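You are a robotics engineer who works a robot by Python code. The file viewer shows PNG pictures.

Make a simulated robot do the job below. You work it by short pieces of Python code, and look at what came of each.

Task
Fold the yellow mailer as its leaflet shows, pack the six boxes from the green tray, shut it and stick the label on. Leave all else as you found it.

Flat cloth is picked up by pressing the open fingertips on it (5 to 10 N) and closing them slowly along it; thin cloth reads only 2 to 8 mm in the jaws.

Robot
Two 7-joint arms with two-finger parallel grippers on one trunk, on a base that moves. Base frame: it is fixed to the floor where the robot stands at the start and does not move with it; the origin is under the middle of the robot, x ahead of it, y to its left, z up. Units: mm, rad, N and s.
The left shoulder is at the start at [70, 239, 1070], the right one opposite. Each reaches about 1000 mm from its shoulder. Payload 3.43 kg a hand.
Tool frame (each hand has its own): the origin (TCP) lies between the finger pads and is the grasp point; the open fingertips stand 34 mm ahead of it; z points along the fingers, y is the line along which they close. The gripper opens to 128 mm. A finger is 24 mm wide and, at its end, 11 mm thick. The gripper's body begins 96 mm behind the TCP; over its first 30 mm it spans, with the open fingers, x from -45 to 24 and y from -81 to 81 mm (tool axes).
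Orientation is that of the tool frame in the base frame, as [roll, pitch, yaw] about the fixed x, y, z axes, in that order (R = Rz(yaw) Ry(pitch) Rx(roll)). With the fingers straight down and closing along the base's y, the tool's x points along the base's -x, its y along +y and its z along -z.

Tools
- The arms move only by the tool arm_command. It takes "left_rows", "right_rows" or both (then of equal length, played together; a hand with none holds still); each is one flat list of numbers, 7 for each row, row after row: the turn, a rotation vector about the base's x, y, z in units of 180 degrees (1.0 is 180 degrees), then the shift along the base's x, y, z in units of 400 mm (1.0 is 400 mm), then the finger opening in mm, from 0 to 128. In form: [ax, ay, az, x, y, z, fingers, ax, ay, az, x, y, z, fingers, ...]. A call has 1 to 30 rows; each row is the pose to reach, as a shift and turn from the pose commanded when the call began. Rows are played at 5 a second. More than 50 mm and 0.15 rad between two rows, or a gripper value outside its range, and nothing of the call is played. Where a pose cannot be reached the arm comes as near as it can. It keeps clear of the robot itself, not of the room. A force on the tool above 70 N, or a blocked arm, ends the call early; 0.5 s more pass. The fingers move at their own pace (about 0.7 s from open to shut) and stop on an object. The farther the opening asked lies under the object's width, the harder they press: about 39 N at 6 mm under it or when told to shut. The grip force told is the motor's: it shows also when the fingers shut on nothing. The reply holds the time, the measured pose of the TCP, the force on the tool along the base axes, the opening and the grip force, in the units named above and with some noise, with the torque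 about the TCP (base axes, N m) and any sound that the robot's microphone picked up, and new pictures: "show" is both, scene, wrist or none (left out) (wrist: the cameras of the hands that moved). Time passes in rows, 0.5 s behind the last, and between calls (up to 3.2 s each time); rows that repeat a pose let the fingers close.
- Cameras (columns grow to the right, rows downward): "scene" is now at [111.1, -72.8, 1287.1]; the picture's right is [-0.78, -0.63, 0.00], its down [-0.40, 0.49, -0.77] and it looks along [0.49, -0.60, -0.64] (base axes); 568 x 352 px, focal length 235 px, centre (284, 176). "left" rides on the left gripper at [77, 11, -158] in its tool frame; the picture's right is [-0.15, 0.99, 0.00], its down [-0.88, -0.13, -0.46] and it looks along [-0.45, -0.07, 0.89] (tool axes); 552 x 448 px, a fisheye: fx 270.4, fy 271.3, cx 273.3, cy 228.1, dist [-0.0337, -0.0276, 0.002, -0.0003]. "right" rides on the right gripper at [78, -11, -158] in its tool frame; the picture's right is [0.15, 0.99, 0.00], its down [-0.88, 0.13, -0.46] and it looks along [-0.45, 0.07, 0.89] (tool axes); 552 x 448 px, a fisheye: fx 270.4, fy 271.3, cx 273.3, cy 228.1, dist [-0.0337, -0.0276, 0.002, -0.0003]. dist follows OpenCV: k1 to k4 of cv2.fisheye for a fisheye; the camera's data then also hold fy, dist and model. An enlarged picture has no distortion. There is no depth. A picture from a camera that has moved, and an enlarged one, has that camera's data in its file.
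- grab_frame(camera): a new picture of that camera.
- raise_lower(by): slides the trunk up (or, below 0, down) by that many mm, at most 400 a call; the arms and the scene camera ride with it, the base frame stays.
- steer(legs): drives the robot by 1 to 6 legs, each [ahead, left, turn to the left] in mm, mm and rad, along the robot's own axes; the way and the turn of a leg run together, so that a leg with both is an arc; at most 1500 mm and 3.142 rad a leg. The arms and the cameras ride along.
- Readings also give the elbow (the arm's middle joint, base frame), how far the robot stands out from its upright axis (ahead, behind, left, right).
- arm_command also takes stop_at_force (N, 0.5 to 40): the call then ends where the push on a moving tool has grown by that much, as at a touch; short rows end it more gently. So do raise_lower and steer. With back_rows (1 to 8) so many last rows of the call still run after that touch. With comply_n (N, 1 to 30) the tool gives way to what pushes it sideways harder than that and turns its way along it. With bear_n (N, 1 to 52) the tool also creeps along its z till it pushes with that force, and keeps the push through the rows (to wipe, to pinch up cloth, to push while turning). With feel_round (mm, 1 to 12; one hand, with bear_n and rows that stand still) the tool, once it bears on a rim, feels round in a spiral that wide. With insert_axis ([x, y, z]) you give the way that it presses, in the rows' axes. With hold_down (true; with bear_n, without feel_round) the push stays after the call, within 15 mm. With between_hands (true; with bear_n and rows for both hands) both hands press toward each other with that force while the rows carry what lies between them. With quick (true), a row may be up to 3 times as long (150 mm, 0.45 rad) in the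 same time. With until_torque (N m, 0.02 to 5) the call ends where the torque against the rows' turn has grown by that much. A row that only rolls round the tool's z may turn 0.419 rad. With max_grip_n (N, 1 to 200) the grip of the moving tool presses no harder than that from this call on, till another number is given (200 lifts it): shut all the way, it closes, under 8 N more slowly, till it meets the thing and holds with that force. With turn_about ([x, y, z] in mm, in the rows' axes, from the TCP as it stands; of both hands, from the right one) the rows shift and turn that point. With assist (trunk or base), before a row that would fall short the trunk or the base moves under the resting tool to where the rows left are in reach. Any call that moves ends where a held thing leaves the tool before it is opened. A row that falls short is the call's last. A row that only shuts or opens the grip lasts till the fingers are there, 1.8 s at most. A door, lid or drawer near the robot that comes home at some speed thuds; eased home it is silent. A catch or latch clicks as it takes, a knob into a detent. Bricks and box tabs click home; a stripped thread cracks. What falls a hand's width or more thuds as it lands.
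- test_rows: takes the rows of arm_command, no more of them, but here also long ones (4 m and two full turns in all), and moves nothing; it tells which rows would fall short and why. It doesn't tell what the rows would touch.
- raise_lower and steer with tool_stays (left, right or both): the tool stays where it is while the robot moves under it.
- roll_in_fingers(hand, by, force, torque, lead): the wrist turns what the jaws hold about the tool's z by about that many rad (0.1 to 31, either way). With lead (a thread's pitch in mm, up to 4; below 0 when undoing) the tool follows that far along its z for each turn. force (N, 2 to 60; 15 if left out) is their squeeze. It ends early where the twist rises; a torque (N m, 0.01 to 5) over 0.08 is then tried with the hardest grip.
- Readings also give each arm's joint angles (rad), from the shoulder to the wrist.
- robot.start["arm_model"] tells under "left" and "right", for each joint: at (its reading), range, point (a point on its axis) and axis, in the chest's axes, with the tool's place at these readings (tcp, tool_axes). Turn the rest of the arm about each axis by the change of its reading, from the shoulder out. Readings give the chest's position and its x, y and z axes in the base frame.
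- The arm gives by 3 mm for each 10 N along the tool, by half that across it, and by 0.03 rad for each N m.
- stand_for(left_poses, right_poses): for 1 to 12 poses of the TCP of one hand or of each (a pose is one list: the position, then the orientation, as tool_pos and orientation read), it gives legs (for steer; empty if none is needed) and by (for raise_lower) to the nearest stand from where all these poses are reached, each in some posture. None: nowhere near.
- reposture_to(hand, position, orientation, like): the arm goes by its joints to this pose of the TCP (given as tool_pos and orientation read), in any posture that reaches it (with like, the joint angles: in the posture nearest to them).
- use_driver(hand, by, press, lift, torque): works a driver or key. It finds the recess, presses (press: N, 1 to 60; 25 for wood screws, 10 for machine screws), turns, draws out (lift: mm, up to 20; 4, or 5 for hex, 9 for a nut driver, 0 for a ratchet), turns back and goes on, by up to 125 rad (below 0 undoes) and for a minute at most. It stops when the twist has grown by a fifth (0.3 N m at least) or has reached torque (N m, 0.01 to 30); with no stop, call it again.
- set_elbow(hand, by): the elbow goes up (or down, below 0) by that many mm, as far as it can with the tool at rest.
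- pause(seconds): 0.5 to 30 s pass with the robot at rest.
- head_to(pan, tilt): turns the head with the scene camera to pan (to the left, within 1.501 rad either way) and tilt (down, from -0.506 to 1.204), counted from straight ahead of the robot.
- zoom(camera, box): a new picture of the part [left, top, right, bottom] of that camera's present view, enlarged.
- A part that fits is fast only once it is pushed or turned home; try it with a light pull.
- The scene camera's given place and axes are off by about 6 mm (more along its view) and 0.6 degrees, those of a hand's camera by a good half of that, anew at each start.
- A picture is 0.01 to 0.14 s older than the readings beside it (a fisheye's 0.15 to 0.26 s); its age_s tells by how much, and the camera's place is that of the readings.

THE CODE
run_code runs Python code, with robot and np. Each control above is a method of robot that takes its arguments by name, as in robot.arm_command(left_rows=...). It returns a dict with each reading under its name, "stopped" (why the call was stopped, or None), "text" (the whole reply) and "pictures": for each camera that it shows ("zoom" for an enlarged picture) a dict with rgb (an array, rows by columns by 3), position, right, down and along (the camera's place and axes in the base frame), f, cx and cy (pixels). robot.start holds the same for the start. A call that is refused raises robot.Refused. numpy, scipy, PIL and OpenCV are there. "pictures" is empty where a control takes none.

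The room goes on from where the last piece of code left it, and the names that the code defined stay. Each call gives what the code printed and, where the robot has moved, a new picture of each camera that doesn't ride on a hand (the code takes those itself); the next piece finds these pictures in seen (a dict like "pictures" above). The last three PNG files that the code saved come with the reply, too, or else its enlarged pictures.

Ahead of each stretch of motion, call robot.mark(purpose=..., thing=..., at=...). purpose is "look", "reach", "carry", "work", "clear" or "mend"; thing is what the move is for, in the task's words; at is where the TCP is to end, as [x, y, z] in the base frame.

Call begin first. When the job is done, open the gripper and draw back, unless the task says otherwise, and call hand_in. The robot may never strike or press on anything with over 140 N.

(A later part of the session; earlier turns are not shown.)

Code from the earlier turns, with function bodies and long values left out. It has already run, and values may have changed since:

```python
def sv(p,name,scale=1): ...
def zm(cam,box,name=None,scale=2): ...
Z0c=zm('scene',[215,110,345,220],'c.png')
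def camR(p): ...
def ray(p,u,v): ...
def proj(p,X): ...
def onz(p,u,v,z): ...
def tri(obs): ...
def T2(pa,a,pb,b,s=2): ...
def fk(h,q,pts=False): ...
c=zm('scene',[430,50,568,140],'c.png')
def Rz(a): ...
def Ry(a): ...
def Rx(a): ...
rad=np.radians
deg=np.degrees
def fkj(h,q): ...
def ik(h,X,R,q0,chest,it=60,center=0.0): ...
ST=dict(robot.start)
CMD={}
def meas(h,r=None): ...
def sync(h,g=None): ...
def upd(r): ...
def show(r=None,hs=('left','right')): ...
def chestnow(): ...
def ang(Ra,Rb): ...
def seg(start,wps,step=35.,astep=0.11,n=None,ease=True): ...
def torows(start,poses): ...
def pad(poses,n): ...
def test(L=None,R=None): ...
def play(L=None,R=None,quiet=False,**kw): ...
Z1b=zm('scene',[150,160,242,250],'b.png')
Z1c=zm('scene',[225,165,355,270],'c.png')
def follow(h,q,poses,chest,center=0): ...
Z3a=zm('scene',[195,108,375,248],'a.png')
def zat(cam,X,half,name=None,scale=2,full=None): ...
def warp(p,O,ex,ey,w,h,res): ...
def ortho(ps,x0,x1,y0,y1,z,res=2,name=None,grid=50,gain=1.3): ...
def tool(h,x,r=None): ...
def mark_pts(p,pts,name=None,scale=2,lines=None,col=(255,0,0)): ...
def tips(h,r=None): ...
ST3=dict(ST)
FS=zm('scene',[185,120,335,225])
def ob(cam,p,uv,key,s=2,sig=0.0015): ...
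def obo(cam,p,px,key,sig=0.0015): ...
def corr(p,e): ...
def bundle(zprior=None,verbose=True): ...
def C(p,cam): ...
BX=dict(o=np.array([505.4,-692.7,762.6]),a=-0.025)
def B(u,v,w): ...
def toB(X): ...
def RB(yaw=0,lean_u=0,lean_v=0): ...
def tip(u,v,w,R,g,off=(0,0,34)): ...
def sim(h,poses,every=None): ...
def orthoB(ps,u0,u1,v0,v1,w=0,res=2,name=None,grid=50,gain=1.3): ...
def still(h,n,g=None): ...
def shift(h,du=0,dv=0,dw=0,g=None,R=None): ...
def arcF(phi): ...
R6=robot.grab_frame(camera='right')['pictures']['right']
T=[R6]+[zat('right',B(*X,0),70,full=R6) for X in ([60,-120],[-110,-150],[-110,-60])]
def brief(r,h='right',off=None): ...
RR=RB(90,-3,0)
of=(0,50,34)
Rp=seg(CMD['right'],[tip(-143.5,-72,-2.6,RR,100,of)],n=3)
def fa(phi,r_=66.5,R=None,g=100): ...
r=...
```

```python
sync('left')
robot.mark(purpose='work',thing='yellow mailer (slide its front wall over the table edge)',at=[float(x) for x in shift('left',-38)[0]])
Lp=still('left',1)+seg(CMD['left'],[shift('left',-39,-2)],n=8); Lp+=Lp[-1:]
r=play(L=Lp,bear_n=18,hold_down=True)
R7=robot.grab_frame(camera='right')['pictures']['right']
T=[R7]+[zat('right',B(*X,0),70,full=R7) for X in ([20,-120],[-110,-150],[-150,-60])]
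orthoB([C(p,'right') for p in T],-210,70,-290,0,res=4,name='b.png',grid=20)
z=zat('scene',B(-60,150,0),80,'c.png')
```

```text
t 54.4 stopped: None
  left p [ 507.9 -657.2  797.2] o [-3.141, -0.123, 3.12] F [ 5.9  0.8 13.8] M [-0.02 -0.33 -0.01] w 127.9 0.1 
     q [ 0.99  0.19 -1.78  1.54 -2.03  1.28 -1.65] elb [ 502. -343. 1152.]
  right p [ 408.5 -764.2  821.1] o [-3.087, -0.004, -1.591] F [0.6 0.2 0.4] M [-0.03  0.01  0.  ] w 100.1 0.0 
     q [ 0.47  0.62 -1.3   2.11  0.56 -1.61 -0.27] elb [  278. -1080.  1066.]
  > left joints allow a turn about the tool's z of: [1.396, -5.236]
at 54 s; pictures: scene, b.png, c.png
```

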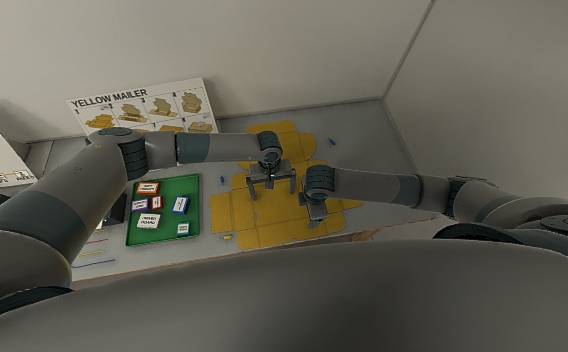

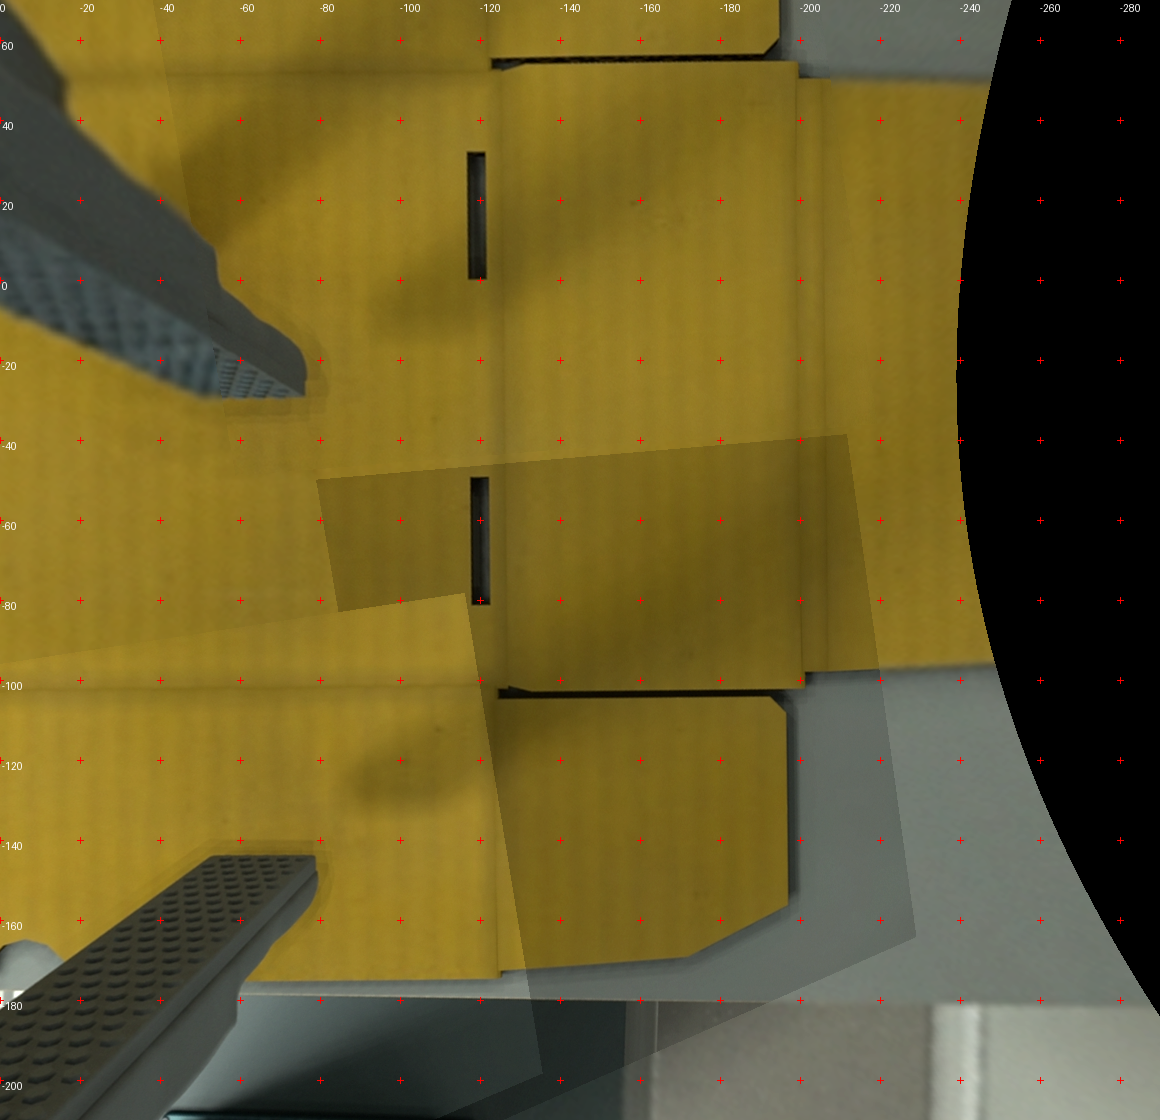

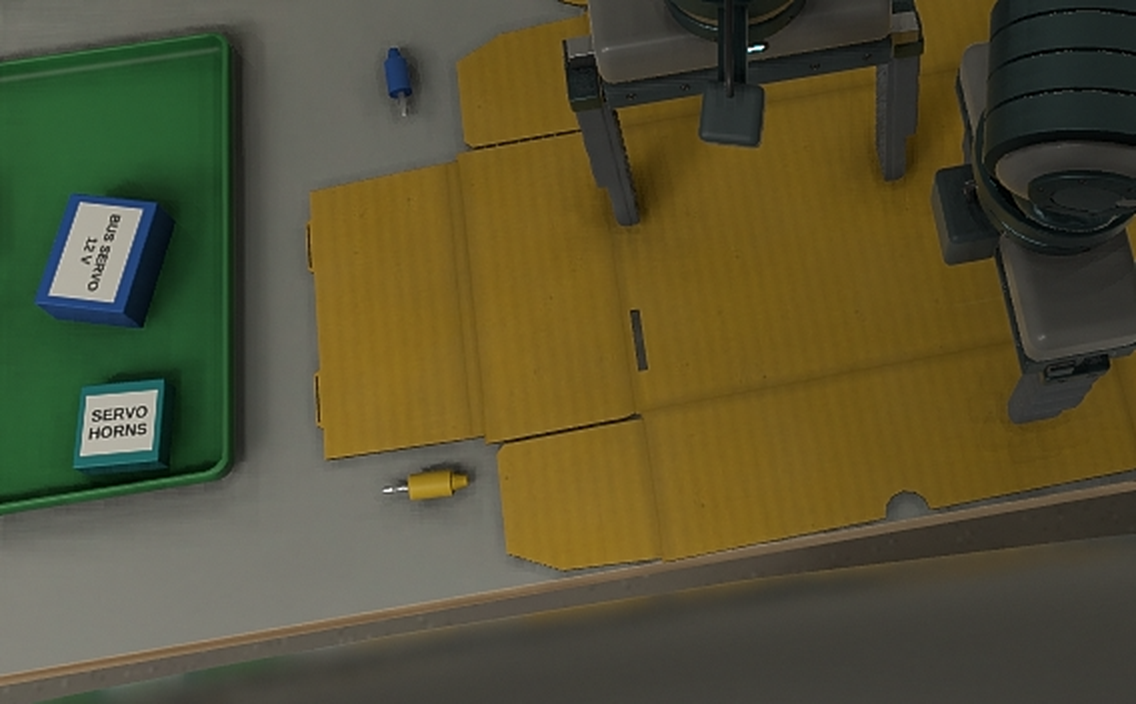

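```python
sync('left')
Lp=seg(CMD['left'],[shift('left',-9,0,R=Rz(rad(-3.5))@CMD['left'][1])],n=5); Lp+=Lp[-1:]
r=play(L=Lp,bear_n=18,hold_down=True,quiet=True); brief(r,'left')
R7=robot.grab_frame(camera='right')['pictures']['right']
T=[R7]+[zat('right',B(*X,0),70,full=R7) for X in ([20,-120],[-110,-150],[-150,-60])]
orthoB([C(p,'right') for p in T],-210,70,-290,0,res=4,name='b.png',grid=20)
z=zat('scene',B(-60,150,0),80,'c.png')
```

```text
t 55.8 left tipB [-4.1 99.8  2.8] F_B [ 5.6  1.6 15.7] M [-0.11 -0.37  0.17] w 127.9 0.0  []
at 56 s; pictures: scene, b.png, c.png
```

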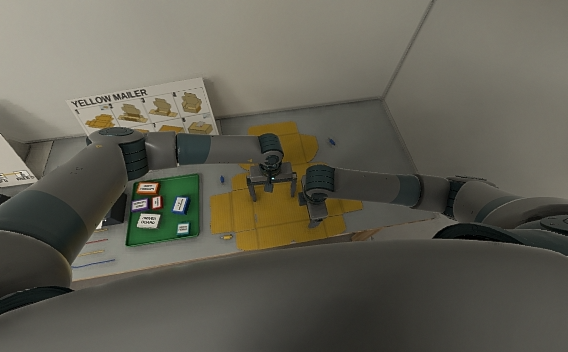

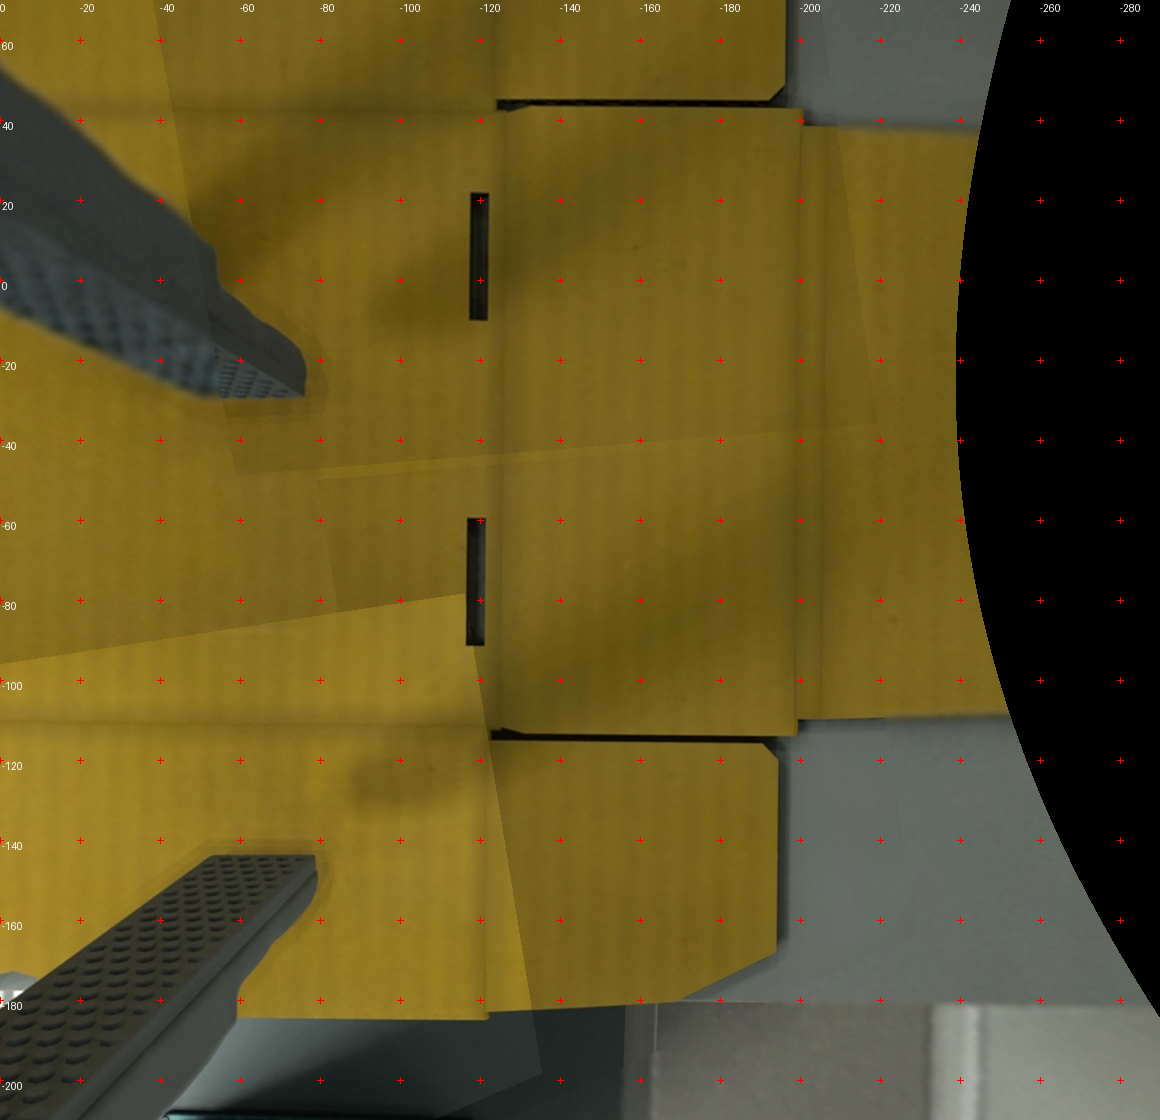

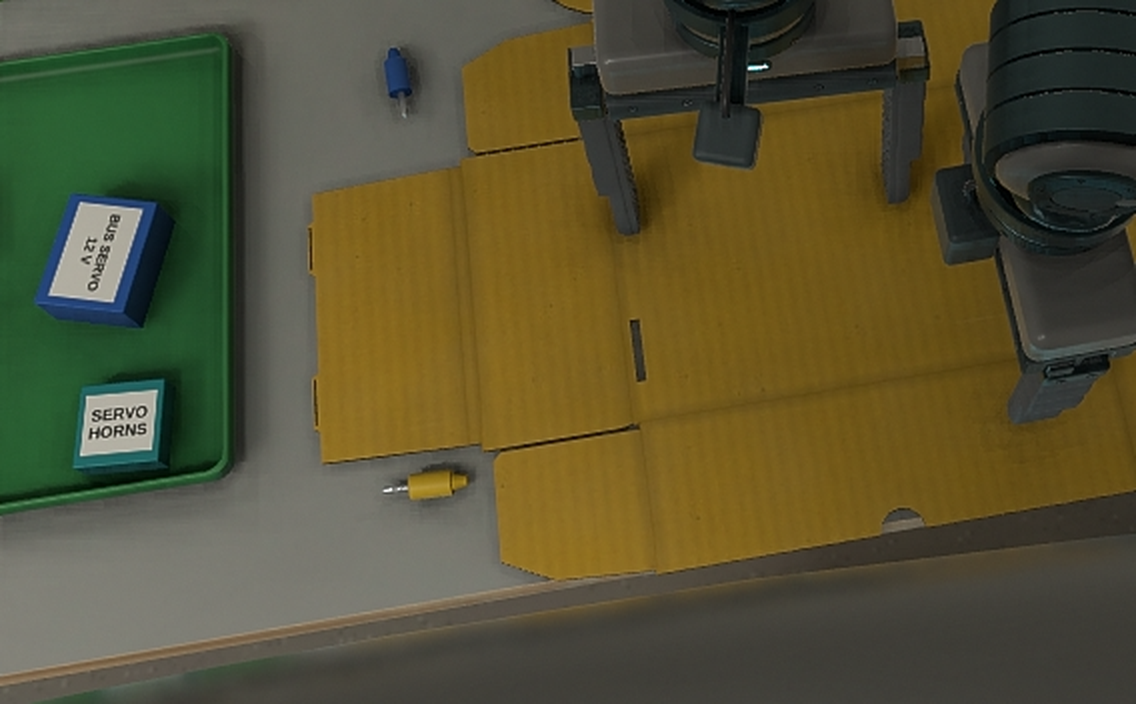

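```python
BX['o']=B(-33.7,-4.4,0); BX['a']+=-0.011
RF=RB(90,-40,0); gF=60
def ft(u,w,R=None,v=-75,g=None): 
    g=gF if g is None else g
    return tip(u,v,w,RF if R is None else R,g,(0,g/2,34))
def fpol(phi,r_,**k): return ft(-77-r_*np.cos(rad(phi)),-1+r_*np.sin(rad(phi)),**k)
A1=seg(CMD['right'],[ft(-152,14,R=RB(90,-25,0),g=75),ft(-158,-3),ft(-156,-9.5),ft(-147.5,-9.5)],step=25)
A2=seg(A1[-1],[ft(-146.5,-1),ft(-142,4),ft(-135,10),fpol(20,56),fpol(35,56),fpol(50,57),fpol(70,58),fpol(90,58),fpol(115,58)],step=10)
sim('right',A1+A2); t=test(R=A1+A2)
print([toB(p+R_@np.array([0,g/2,34])).round(0) for p,R_,g in A1])
```

```text
right n 25 maxerr 0.1 qend [ 0.3   0.68 -1.48  2.28 -0.34 -1.55 -0.09] margin [1.26 1.03 0.96 0.18 2.25 0.4  2.75] elbow y min -1101.0 z min 1040.0 end [  211. -1100.  1056.]
every row is in reach
[array([-111.,  -70.,   22.]), array([-125.,  -72.,   19.]), array([-138.,  -73.,   16.]), array([-147.,  -75.,   15.]), array([-153.,  -75.,   14.]), array([-158.,  -75.,    9.]), array([-160.,  -75.,    2.]), array([-155.,  -75.,  -10.]), array([-148.,  -75.,  -10.])]
at 56 s; pictures: scene
```

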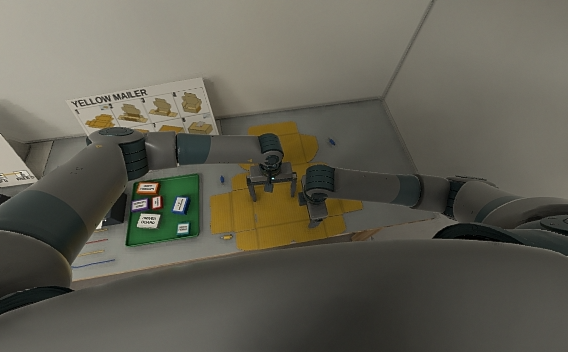

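```python
sync('left')
r=play(L=still('left',2),bear_n=30,hold_down=True,quiet=True)
robot.mark(purpose='reach',thing='yellow mailer (under the front wall)',at=[float(x) for x in A1[-1][0]])
r=play(R=A1,quiet=True); brief(r); print(r['stands out'])
za=zat('right',tool('right',[0,30,34]),60,'a.png')
tb=toB(tool('right',[0,30,34]))
if tb[2]<-6 and np.linalg.norm(r['right_contact_force'])<4:
    robot.mark(purpose='work',thing='yellow mailer (fold the front wall up)',at=[float(x) for x in A2[-1][0]])
    for wp in ([ft(-146,-1),ft(-141,5)],[ft(-133,11),fpol(20,56)],[fpol(35,56),fpol(45,57)]):
        r=play(R=seg(CMD['right'],wp,step=8,ease=False),quiet=True); brief(r)
z=zat('right',tool('right',[0,30,34]),90,'b.png')
z=zat('left',B(-110,-110,20),60,'c.png')
```

```text
t 58.9 right tipB [-146.2  -75.   -10.7] F_B [-0.4 -0.5 -0.5] M [0.03 0.   0.  ] w 59.7 0.0  []
[527.0, 299.0, 360.0, 553.0]
t 59.9 right tipB [-145.4  -75.5    2.9] F_B [-7.8  0.5 -1.5] M [-0.02  0.34 -0.01] w 60.8 3.6  []
t 61.1 right tipB [-132.6  -76.2   16.4] F_B [-9.3 -1.1 -0.5] M [-0.01  0.28  0.1 ] w 60.8 4.2  []
t 62.4 right tipB [-118.9  -74.8   37.9] F_B [-4.   0.7 -2.3] M [-0.03  0.1   0.04] w 60.3 1.8  []
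at 62 s; pictures: scene, a.png, b.png, c.png
```

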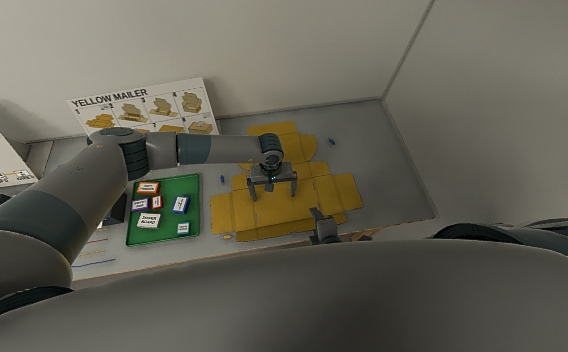

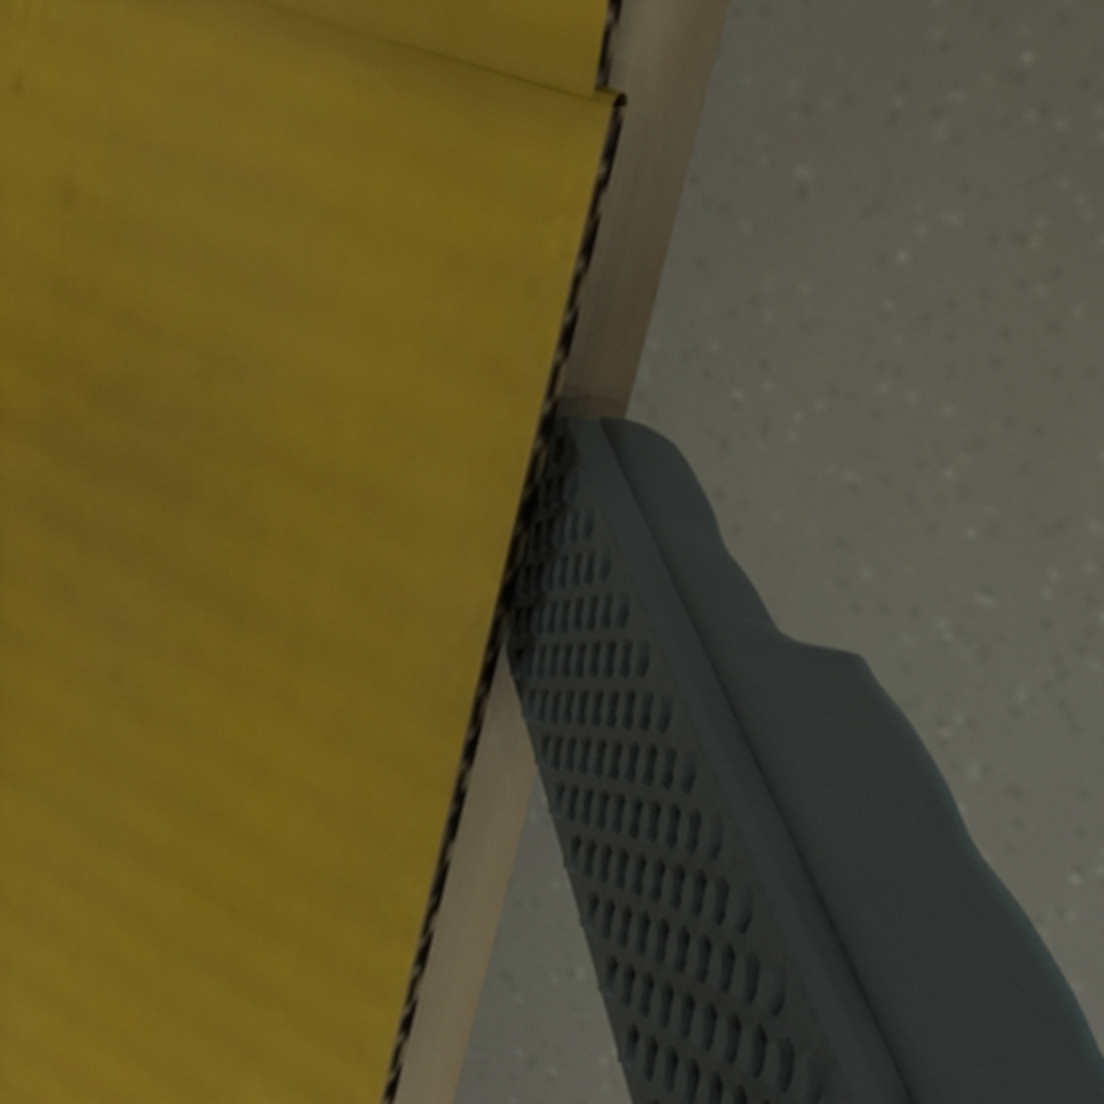

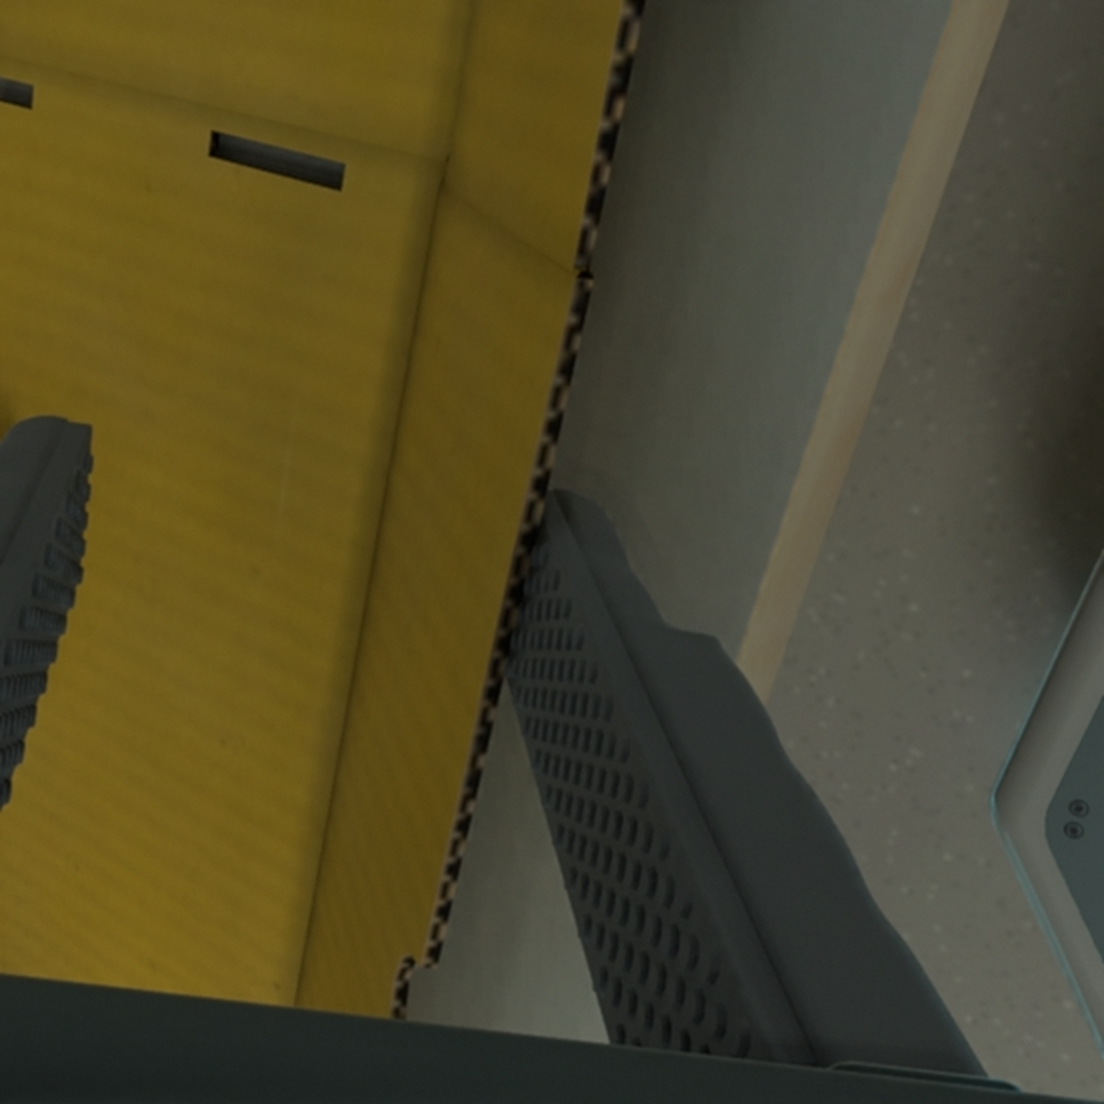

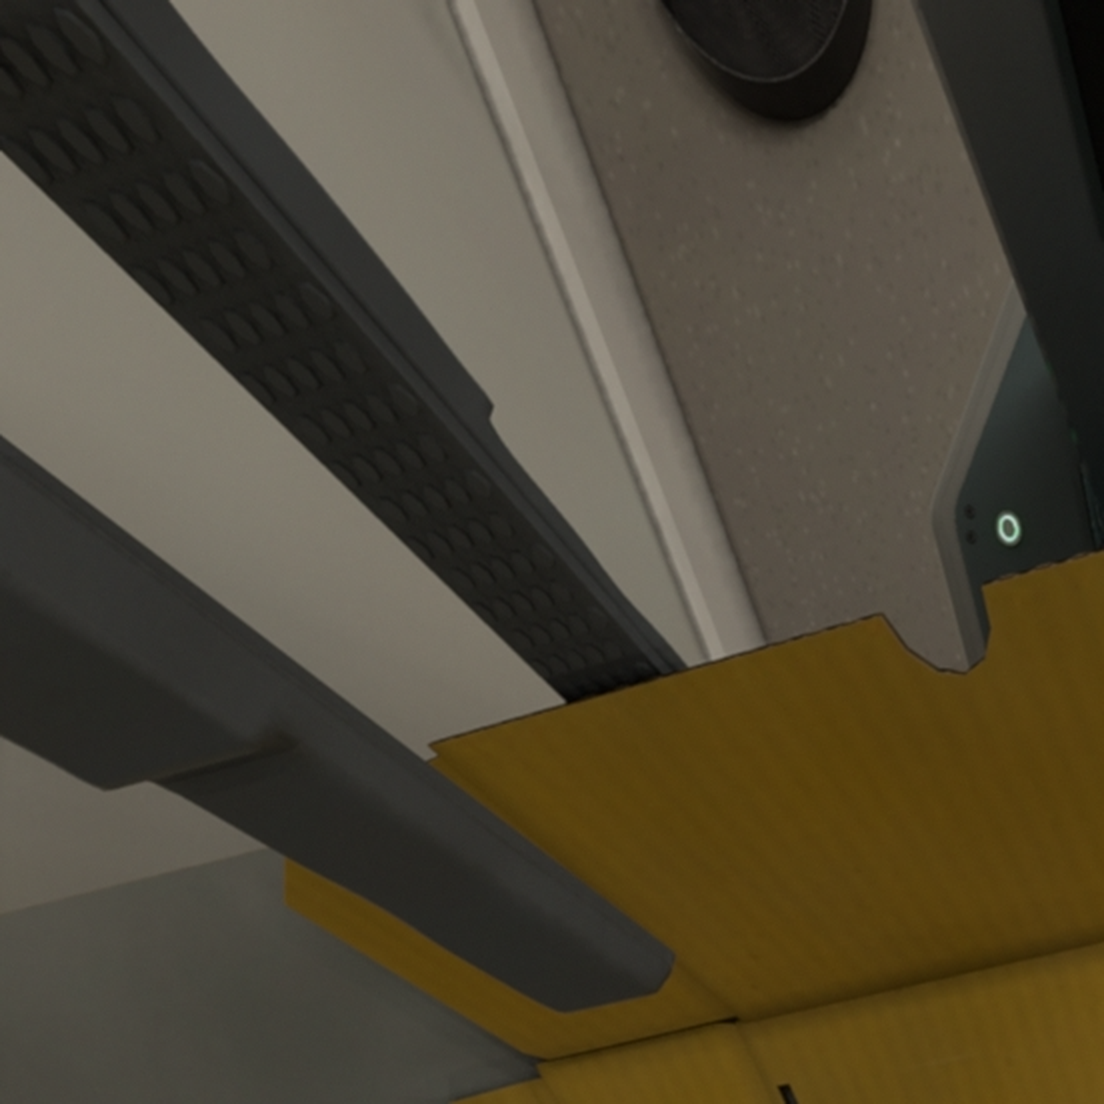

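```python
def pol(h='right',hu=-77):
    X=toB(tool(h,[0,ST[h+'_grip_width']/2,34])); return round(deg(np.arctan2(X[2]+1,-(X[0]-hu))),1),round(np.hypot(X[2]+1,X[0]-hu),1)
Rp=seg(CMD['right'],[fpol(60,57),fpol(75,58),fpol(90,58),fpol(100,58),fpol(108,58)],step=12)
r=play(R=Rp+Rp[-1:],quiet=True); brief(r); print(pol())
r=play(R=seg(CMD['right'],[fpol(90,58),fpol(72,58)],step=14),quiet=True); brief(r); print(pol())
def frontlines(phi):
    e=lambda r_,v: B(-77-r_*np.cos(rad(phi)),v,-1+r_*np.sin(rad(phi)))
    return [[e(0,-117.5),e(73.5,-117.5),e(73.5,117.5),e(0,117.5)]]
z=C(zat('left',B(-77,0,40),110),'left'); mark_pts(z,[],'a.png',lines=frontlines(90)+frontlines(80)+frontlines(70))
z=C(zat('right',B(-77,-75,60),90),'right'); mark_pts(z,[],'b.png',lines=frontlines(90)+frontlines(80)+frontlines(70))
```

```text
t 64.4 right tipB [-60.5 -75.2  54.5] F_B [-3.2 -0.3  3.6] M [0.05 0.17 0.06] w 59.9 0.5  []
(np.float64(106.6), np.float64(57.9))
t 65.5 right tipB [-94.  -74.3  53.3] F_B [-1.8 -0.4 -1. ] M [0.03 0.07 0.02] w 60.2 0.7  []
(np.float64(72.6), np.float64(56.9))
at 65 s; pictures: scene, a.png, b.png
```

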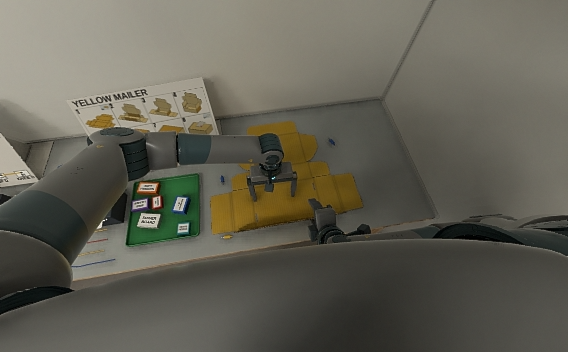

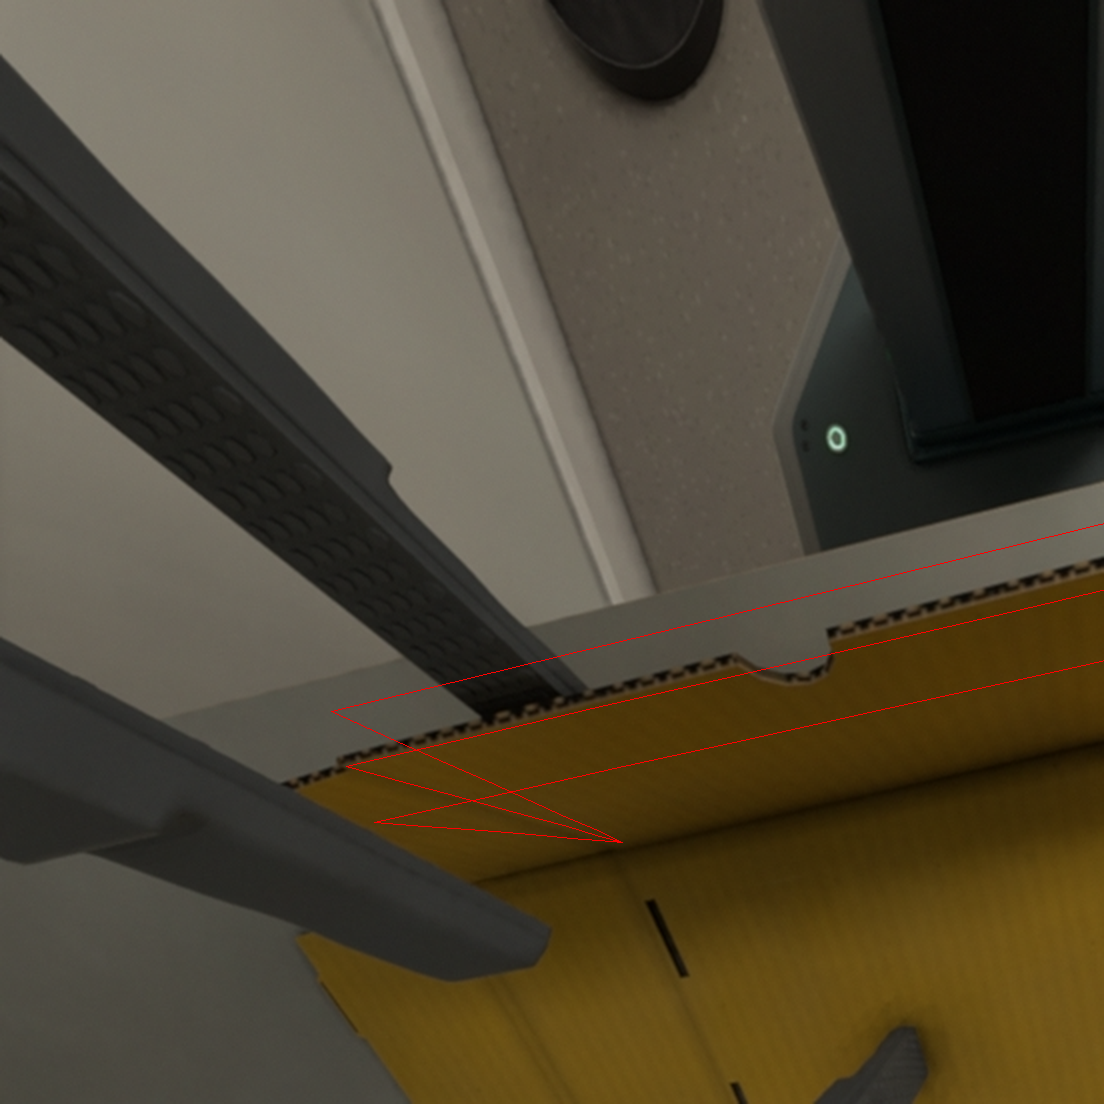

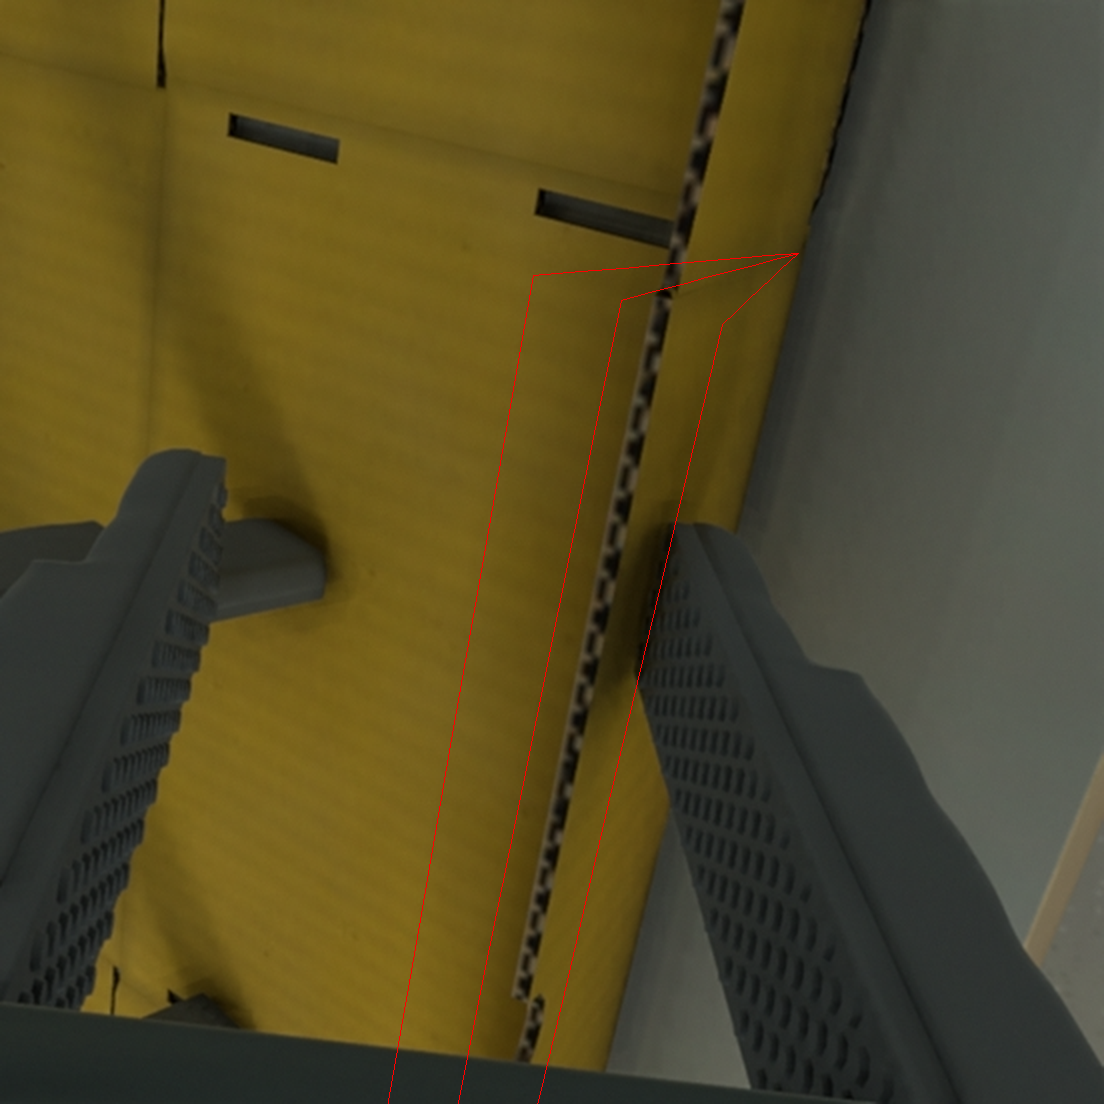

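```python
Rp=seg(CMD['right'],[fpol(90,58),fpol(105,58),fpol(120,58),fpol(135,58),fpol(147,58)],step=14)
r=play(R=Rp+Rp[-1:]*2,quiet=True); brief(r); print(pol())
z=C(zat('right',B(-40,-75,30),90),'right'); mark_pts(z,[],'a.png',lines=frontlines(140)+frontlines(150)+frontlines(160))
for a in ((130,115),(100,90),(75,65)):
    Rp=seg(CMD['right'],[fpol(x,58) for x in a],step=16,ease=False)
    r=play(R=Rp+Rp[-1:],quiet=True); brief(r); print(pol())
z=C(zat('right',B(-77,-75,60),90),'right'); mark_pts(z,[],'b.png',lines=frontlines(90)+frontlines(80)+frontlines(70))
```

```text
t 67.6 right tipB [-30.8 -74.3  34.3] F_B [-8.1 -3.1 12.6] M [-0.03  0.5   0.05] w 59.6 0.2  []
(np.float64(142.6), np.float64(58.1))
t 69.4 right tipB [-52.2 -74.2  51. ] F_B [-1.5  0.9  1.8] M [ 0.04  0.04 -0.04] w 59.8 0.0  []
(np.float64(115.5), np.float64(57.7))
t 70.3 right tipB [-76.2 -75.4  55.5] F_B [-1.  -0.  -0.5] M [-0.03  0.07  0.03] w 59.8 0.2  []
(np.float64(90.8), np.float64(56.5))
t 71.2 right tipB [-101.1  -75.6   51.3] F_B [-0.4 -0.7  0.4] M [ 0.03 -0.04 -0.01] w 59.8 0.0  []
(np.float64(65.3), np.float64(57.6))
at 71 s; pictures: scene, a.png, b.png
```

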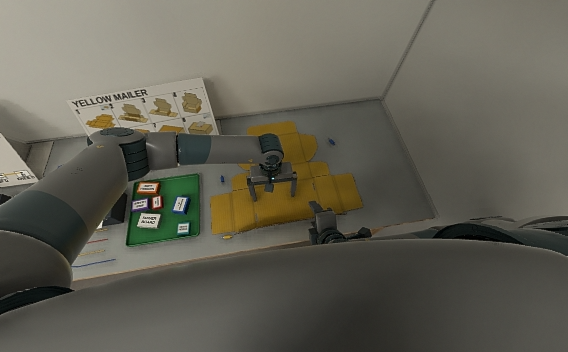

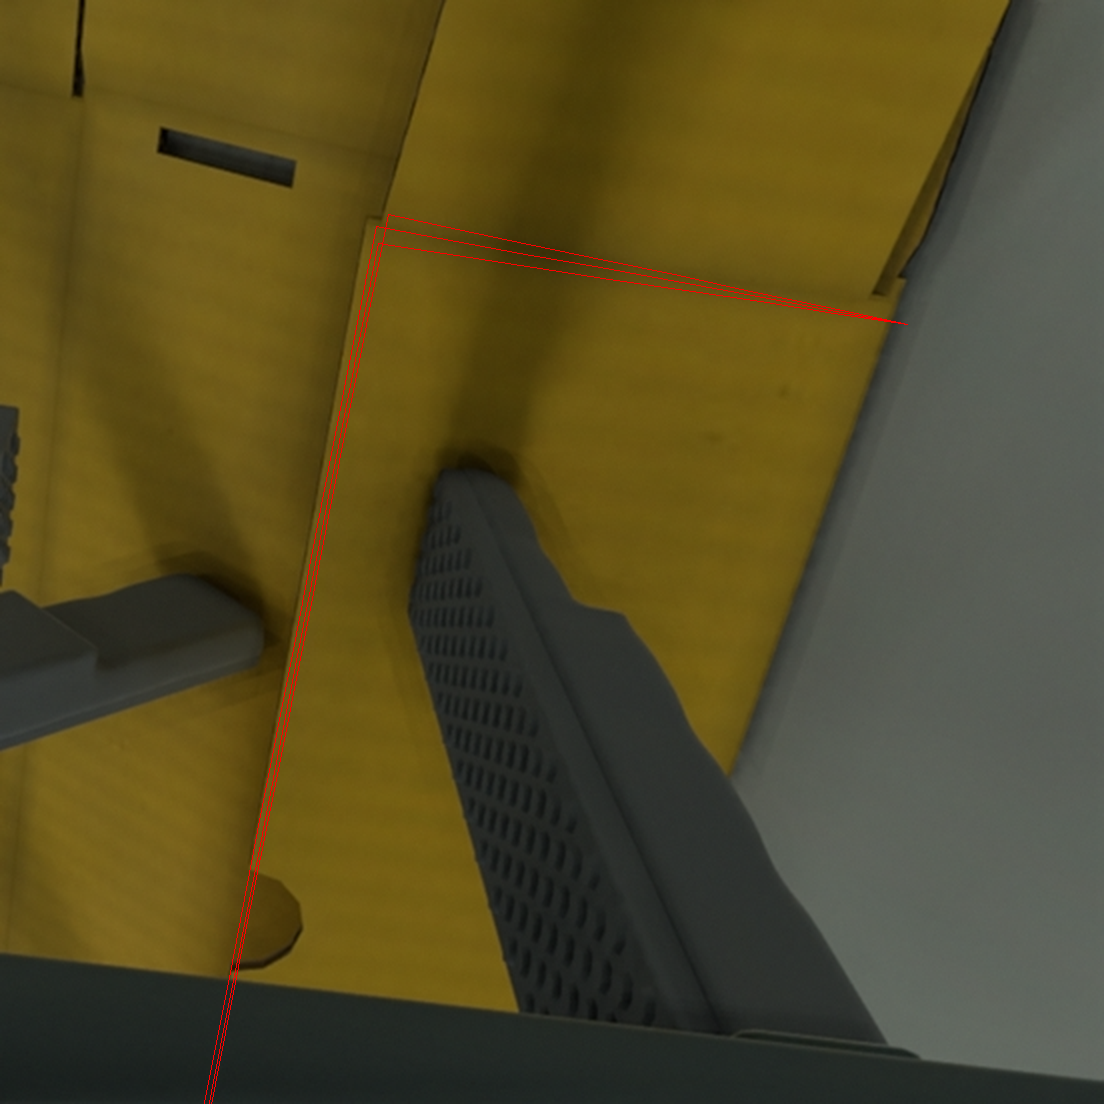

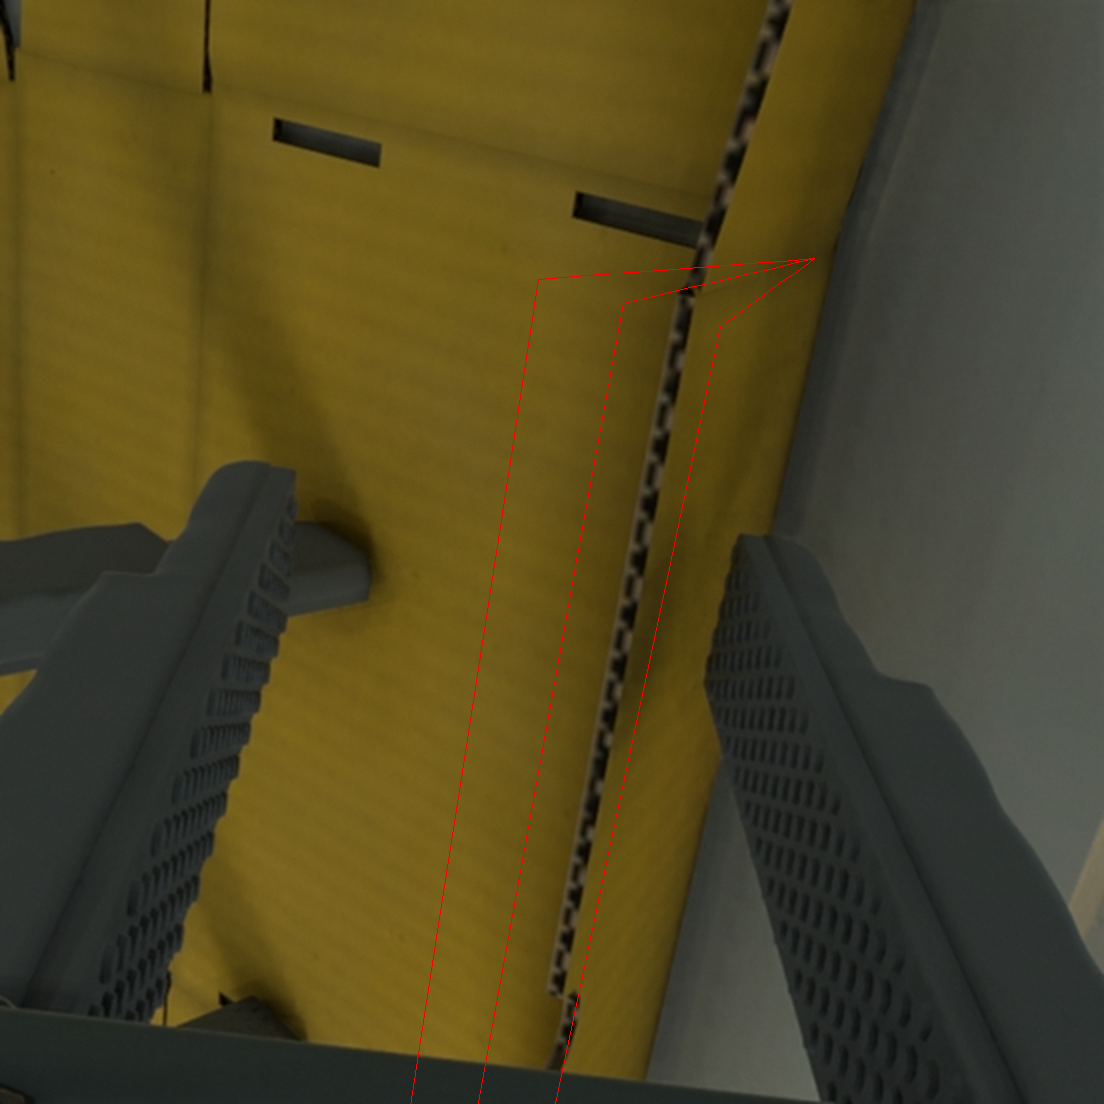

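```python
def tbox(h,x0,x1,y0,y1,z0,z1,pose=None):
    p,R_=meas(h) if pose is None else pose[:2]
    c=lambda x,y,z:p+R_@np.array([x,y,z],float)
    return [[c(x0,y0,z),c(x1,y0,z),c(x1,y1,z),c(x0,y1,z),c(x0,y0,z)] for z in (z0,z1)]+[[c(x,y,z0),c(x,y,z1)] for x in (x0,x1) for y in (y0,y1)]
z=C(zat('scene',tool('left',[0,0,-110]),60),'scene'); mark_pts(z,[],'a.png',lines=tbox('left',-24,24,-72,72,-96,-150))
z=C(FS,'scene'); pose=meas('right',ST3)
z2=C(zm('scene',[70,60,250,190]),'scene'); sv(z2,'b.png',2)
# earlier side view of the right hand
pose0=meas('right',robot.start); mark_pts(C(c,'scene') if isinstance(c,dict) else z,[],'c.png',lines=tbox('right',-24,24,-72,72,-96,-150,pose0)+tbox('right',-45,-24,-20,20,-110,-160,pose0)+tbox('right',65,105,-26,4,-150,-190,pose0))
for n,o in (('corner br',[(Z0c,250/2,333/2),(Z1c,232/2,355/2),(Z3a,268/2,242/2)]),('corner tr',[(robot.start['pictures']['scene'],187,82),(Z1b,655/2,4/2)])):
    X,e=tri([(C(p,'scene'),u,v) for p,u,v in o]); print(n,X,toB(X),e)
```

```text
corner br [ 707.52 -498.32  763.78] [233.53 207.55   1.48] [0.3079291608711374, 0.421111401055198, 0.14216228158989033]
corner tr [ 853.42 -487.21 1028.45] [378.99 223.46 266.15] [1.3331115954645967, 1.3331115954645816]
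at 71 s; pictures: a.png, b.png, c.png
```

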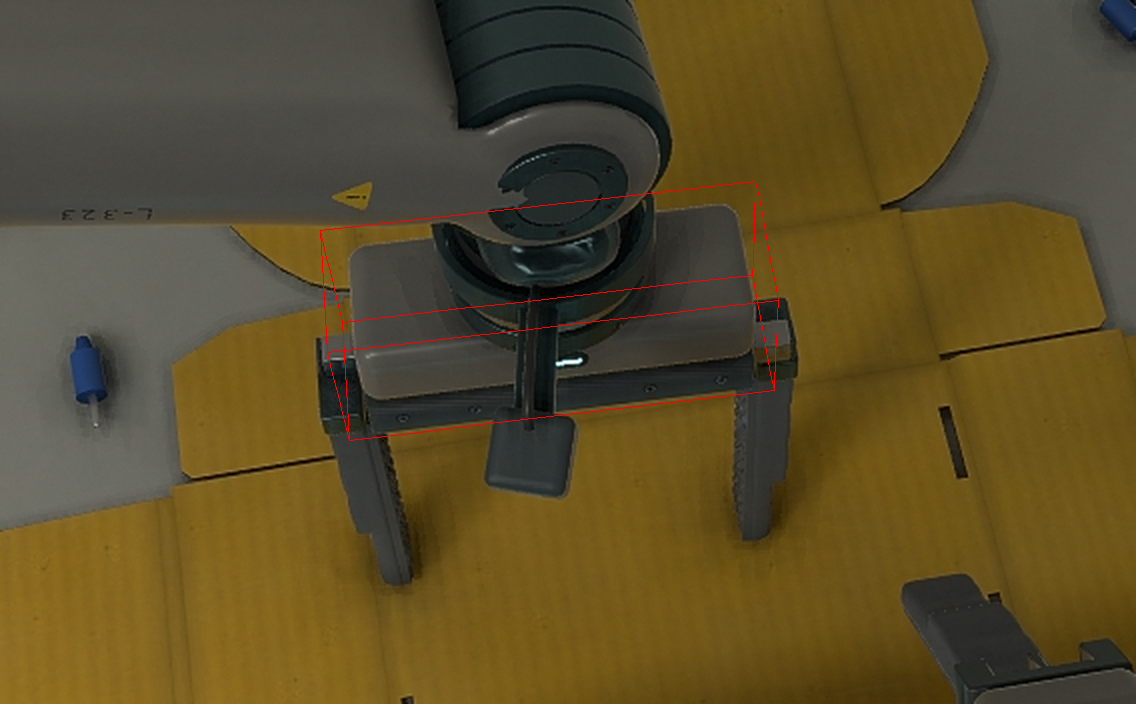

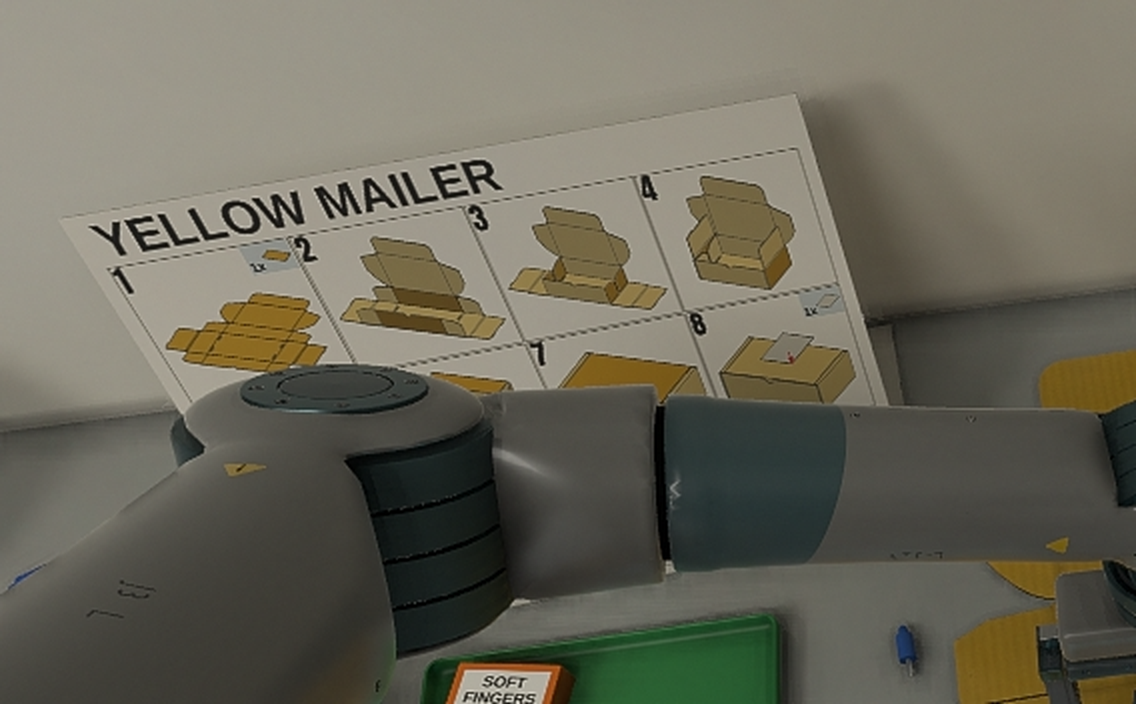

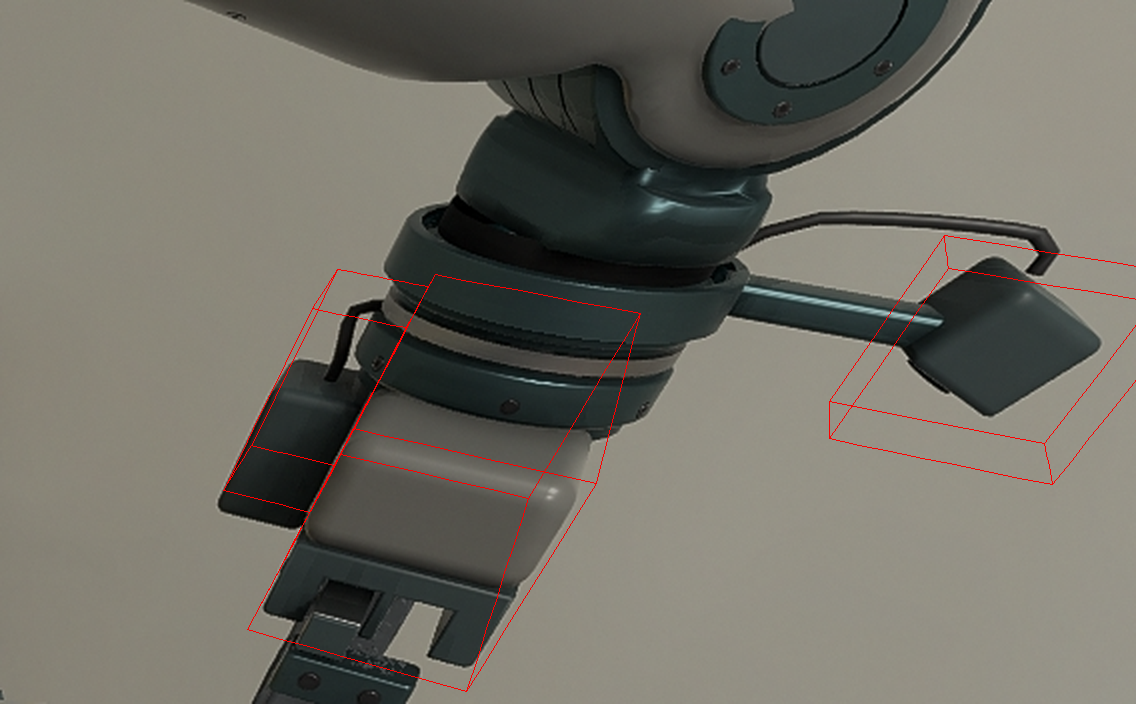

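```python
from matplotlib.path import Path as MPath
```

```text
Traceback (most recent call last):
  File "code36", line 2, in <module>
    from matplotlib.path import Path as MPath
ModuleNotFoundError: No module named 'matplotlib'
at 71 s; pictures: none, as the robot has not moved
```

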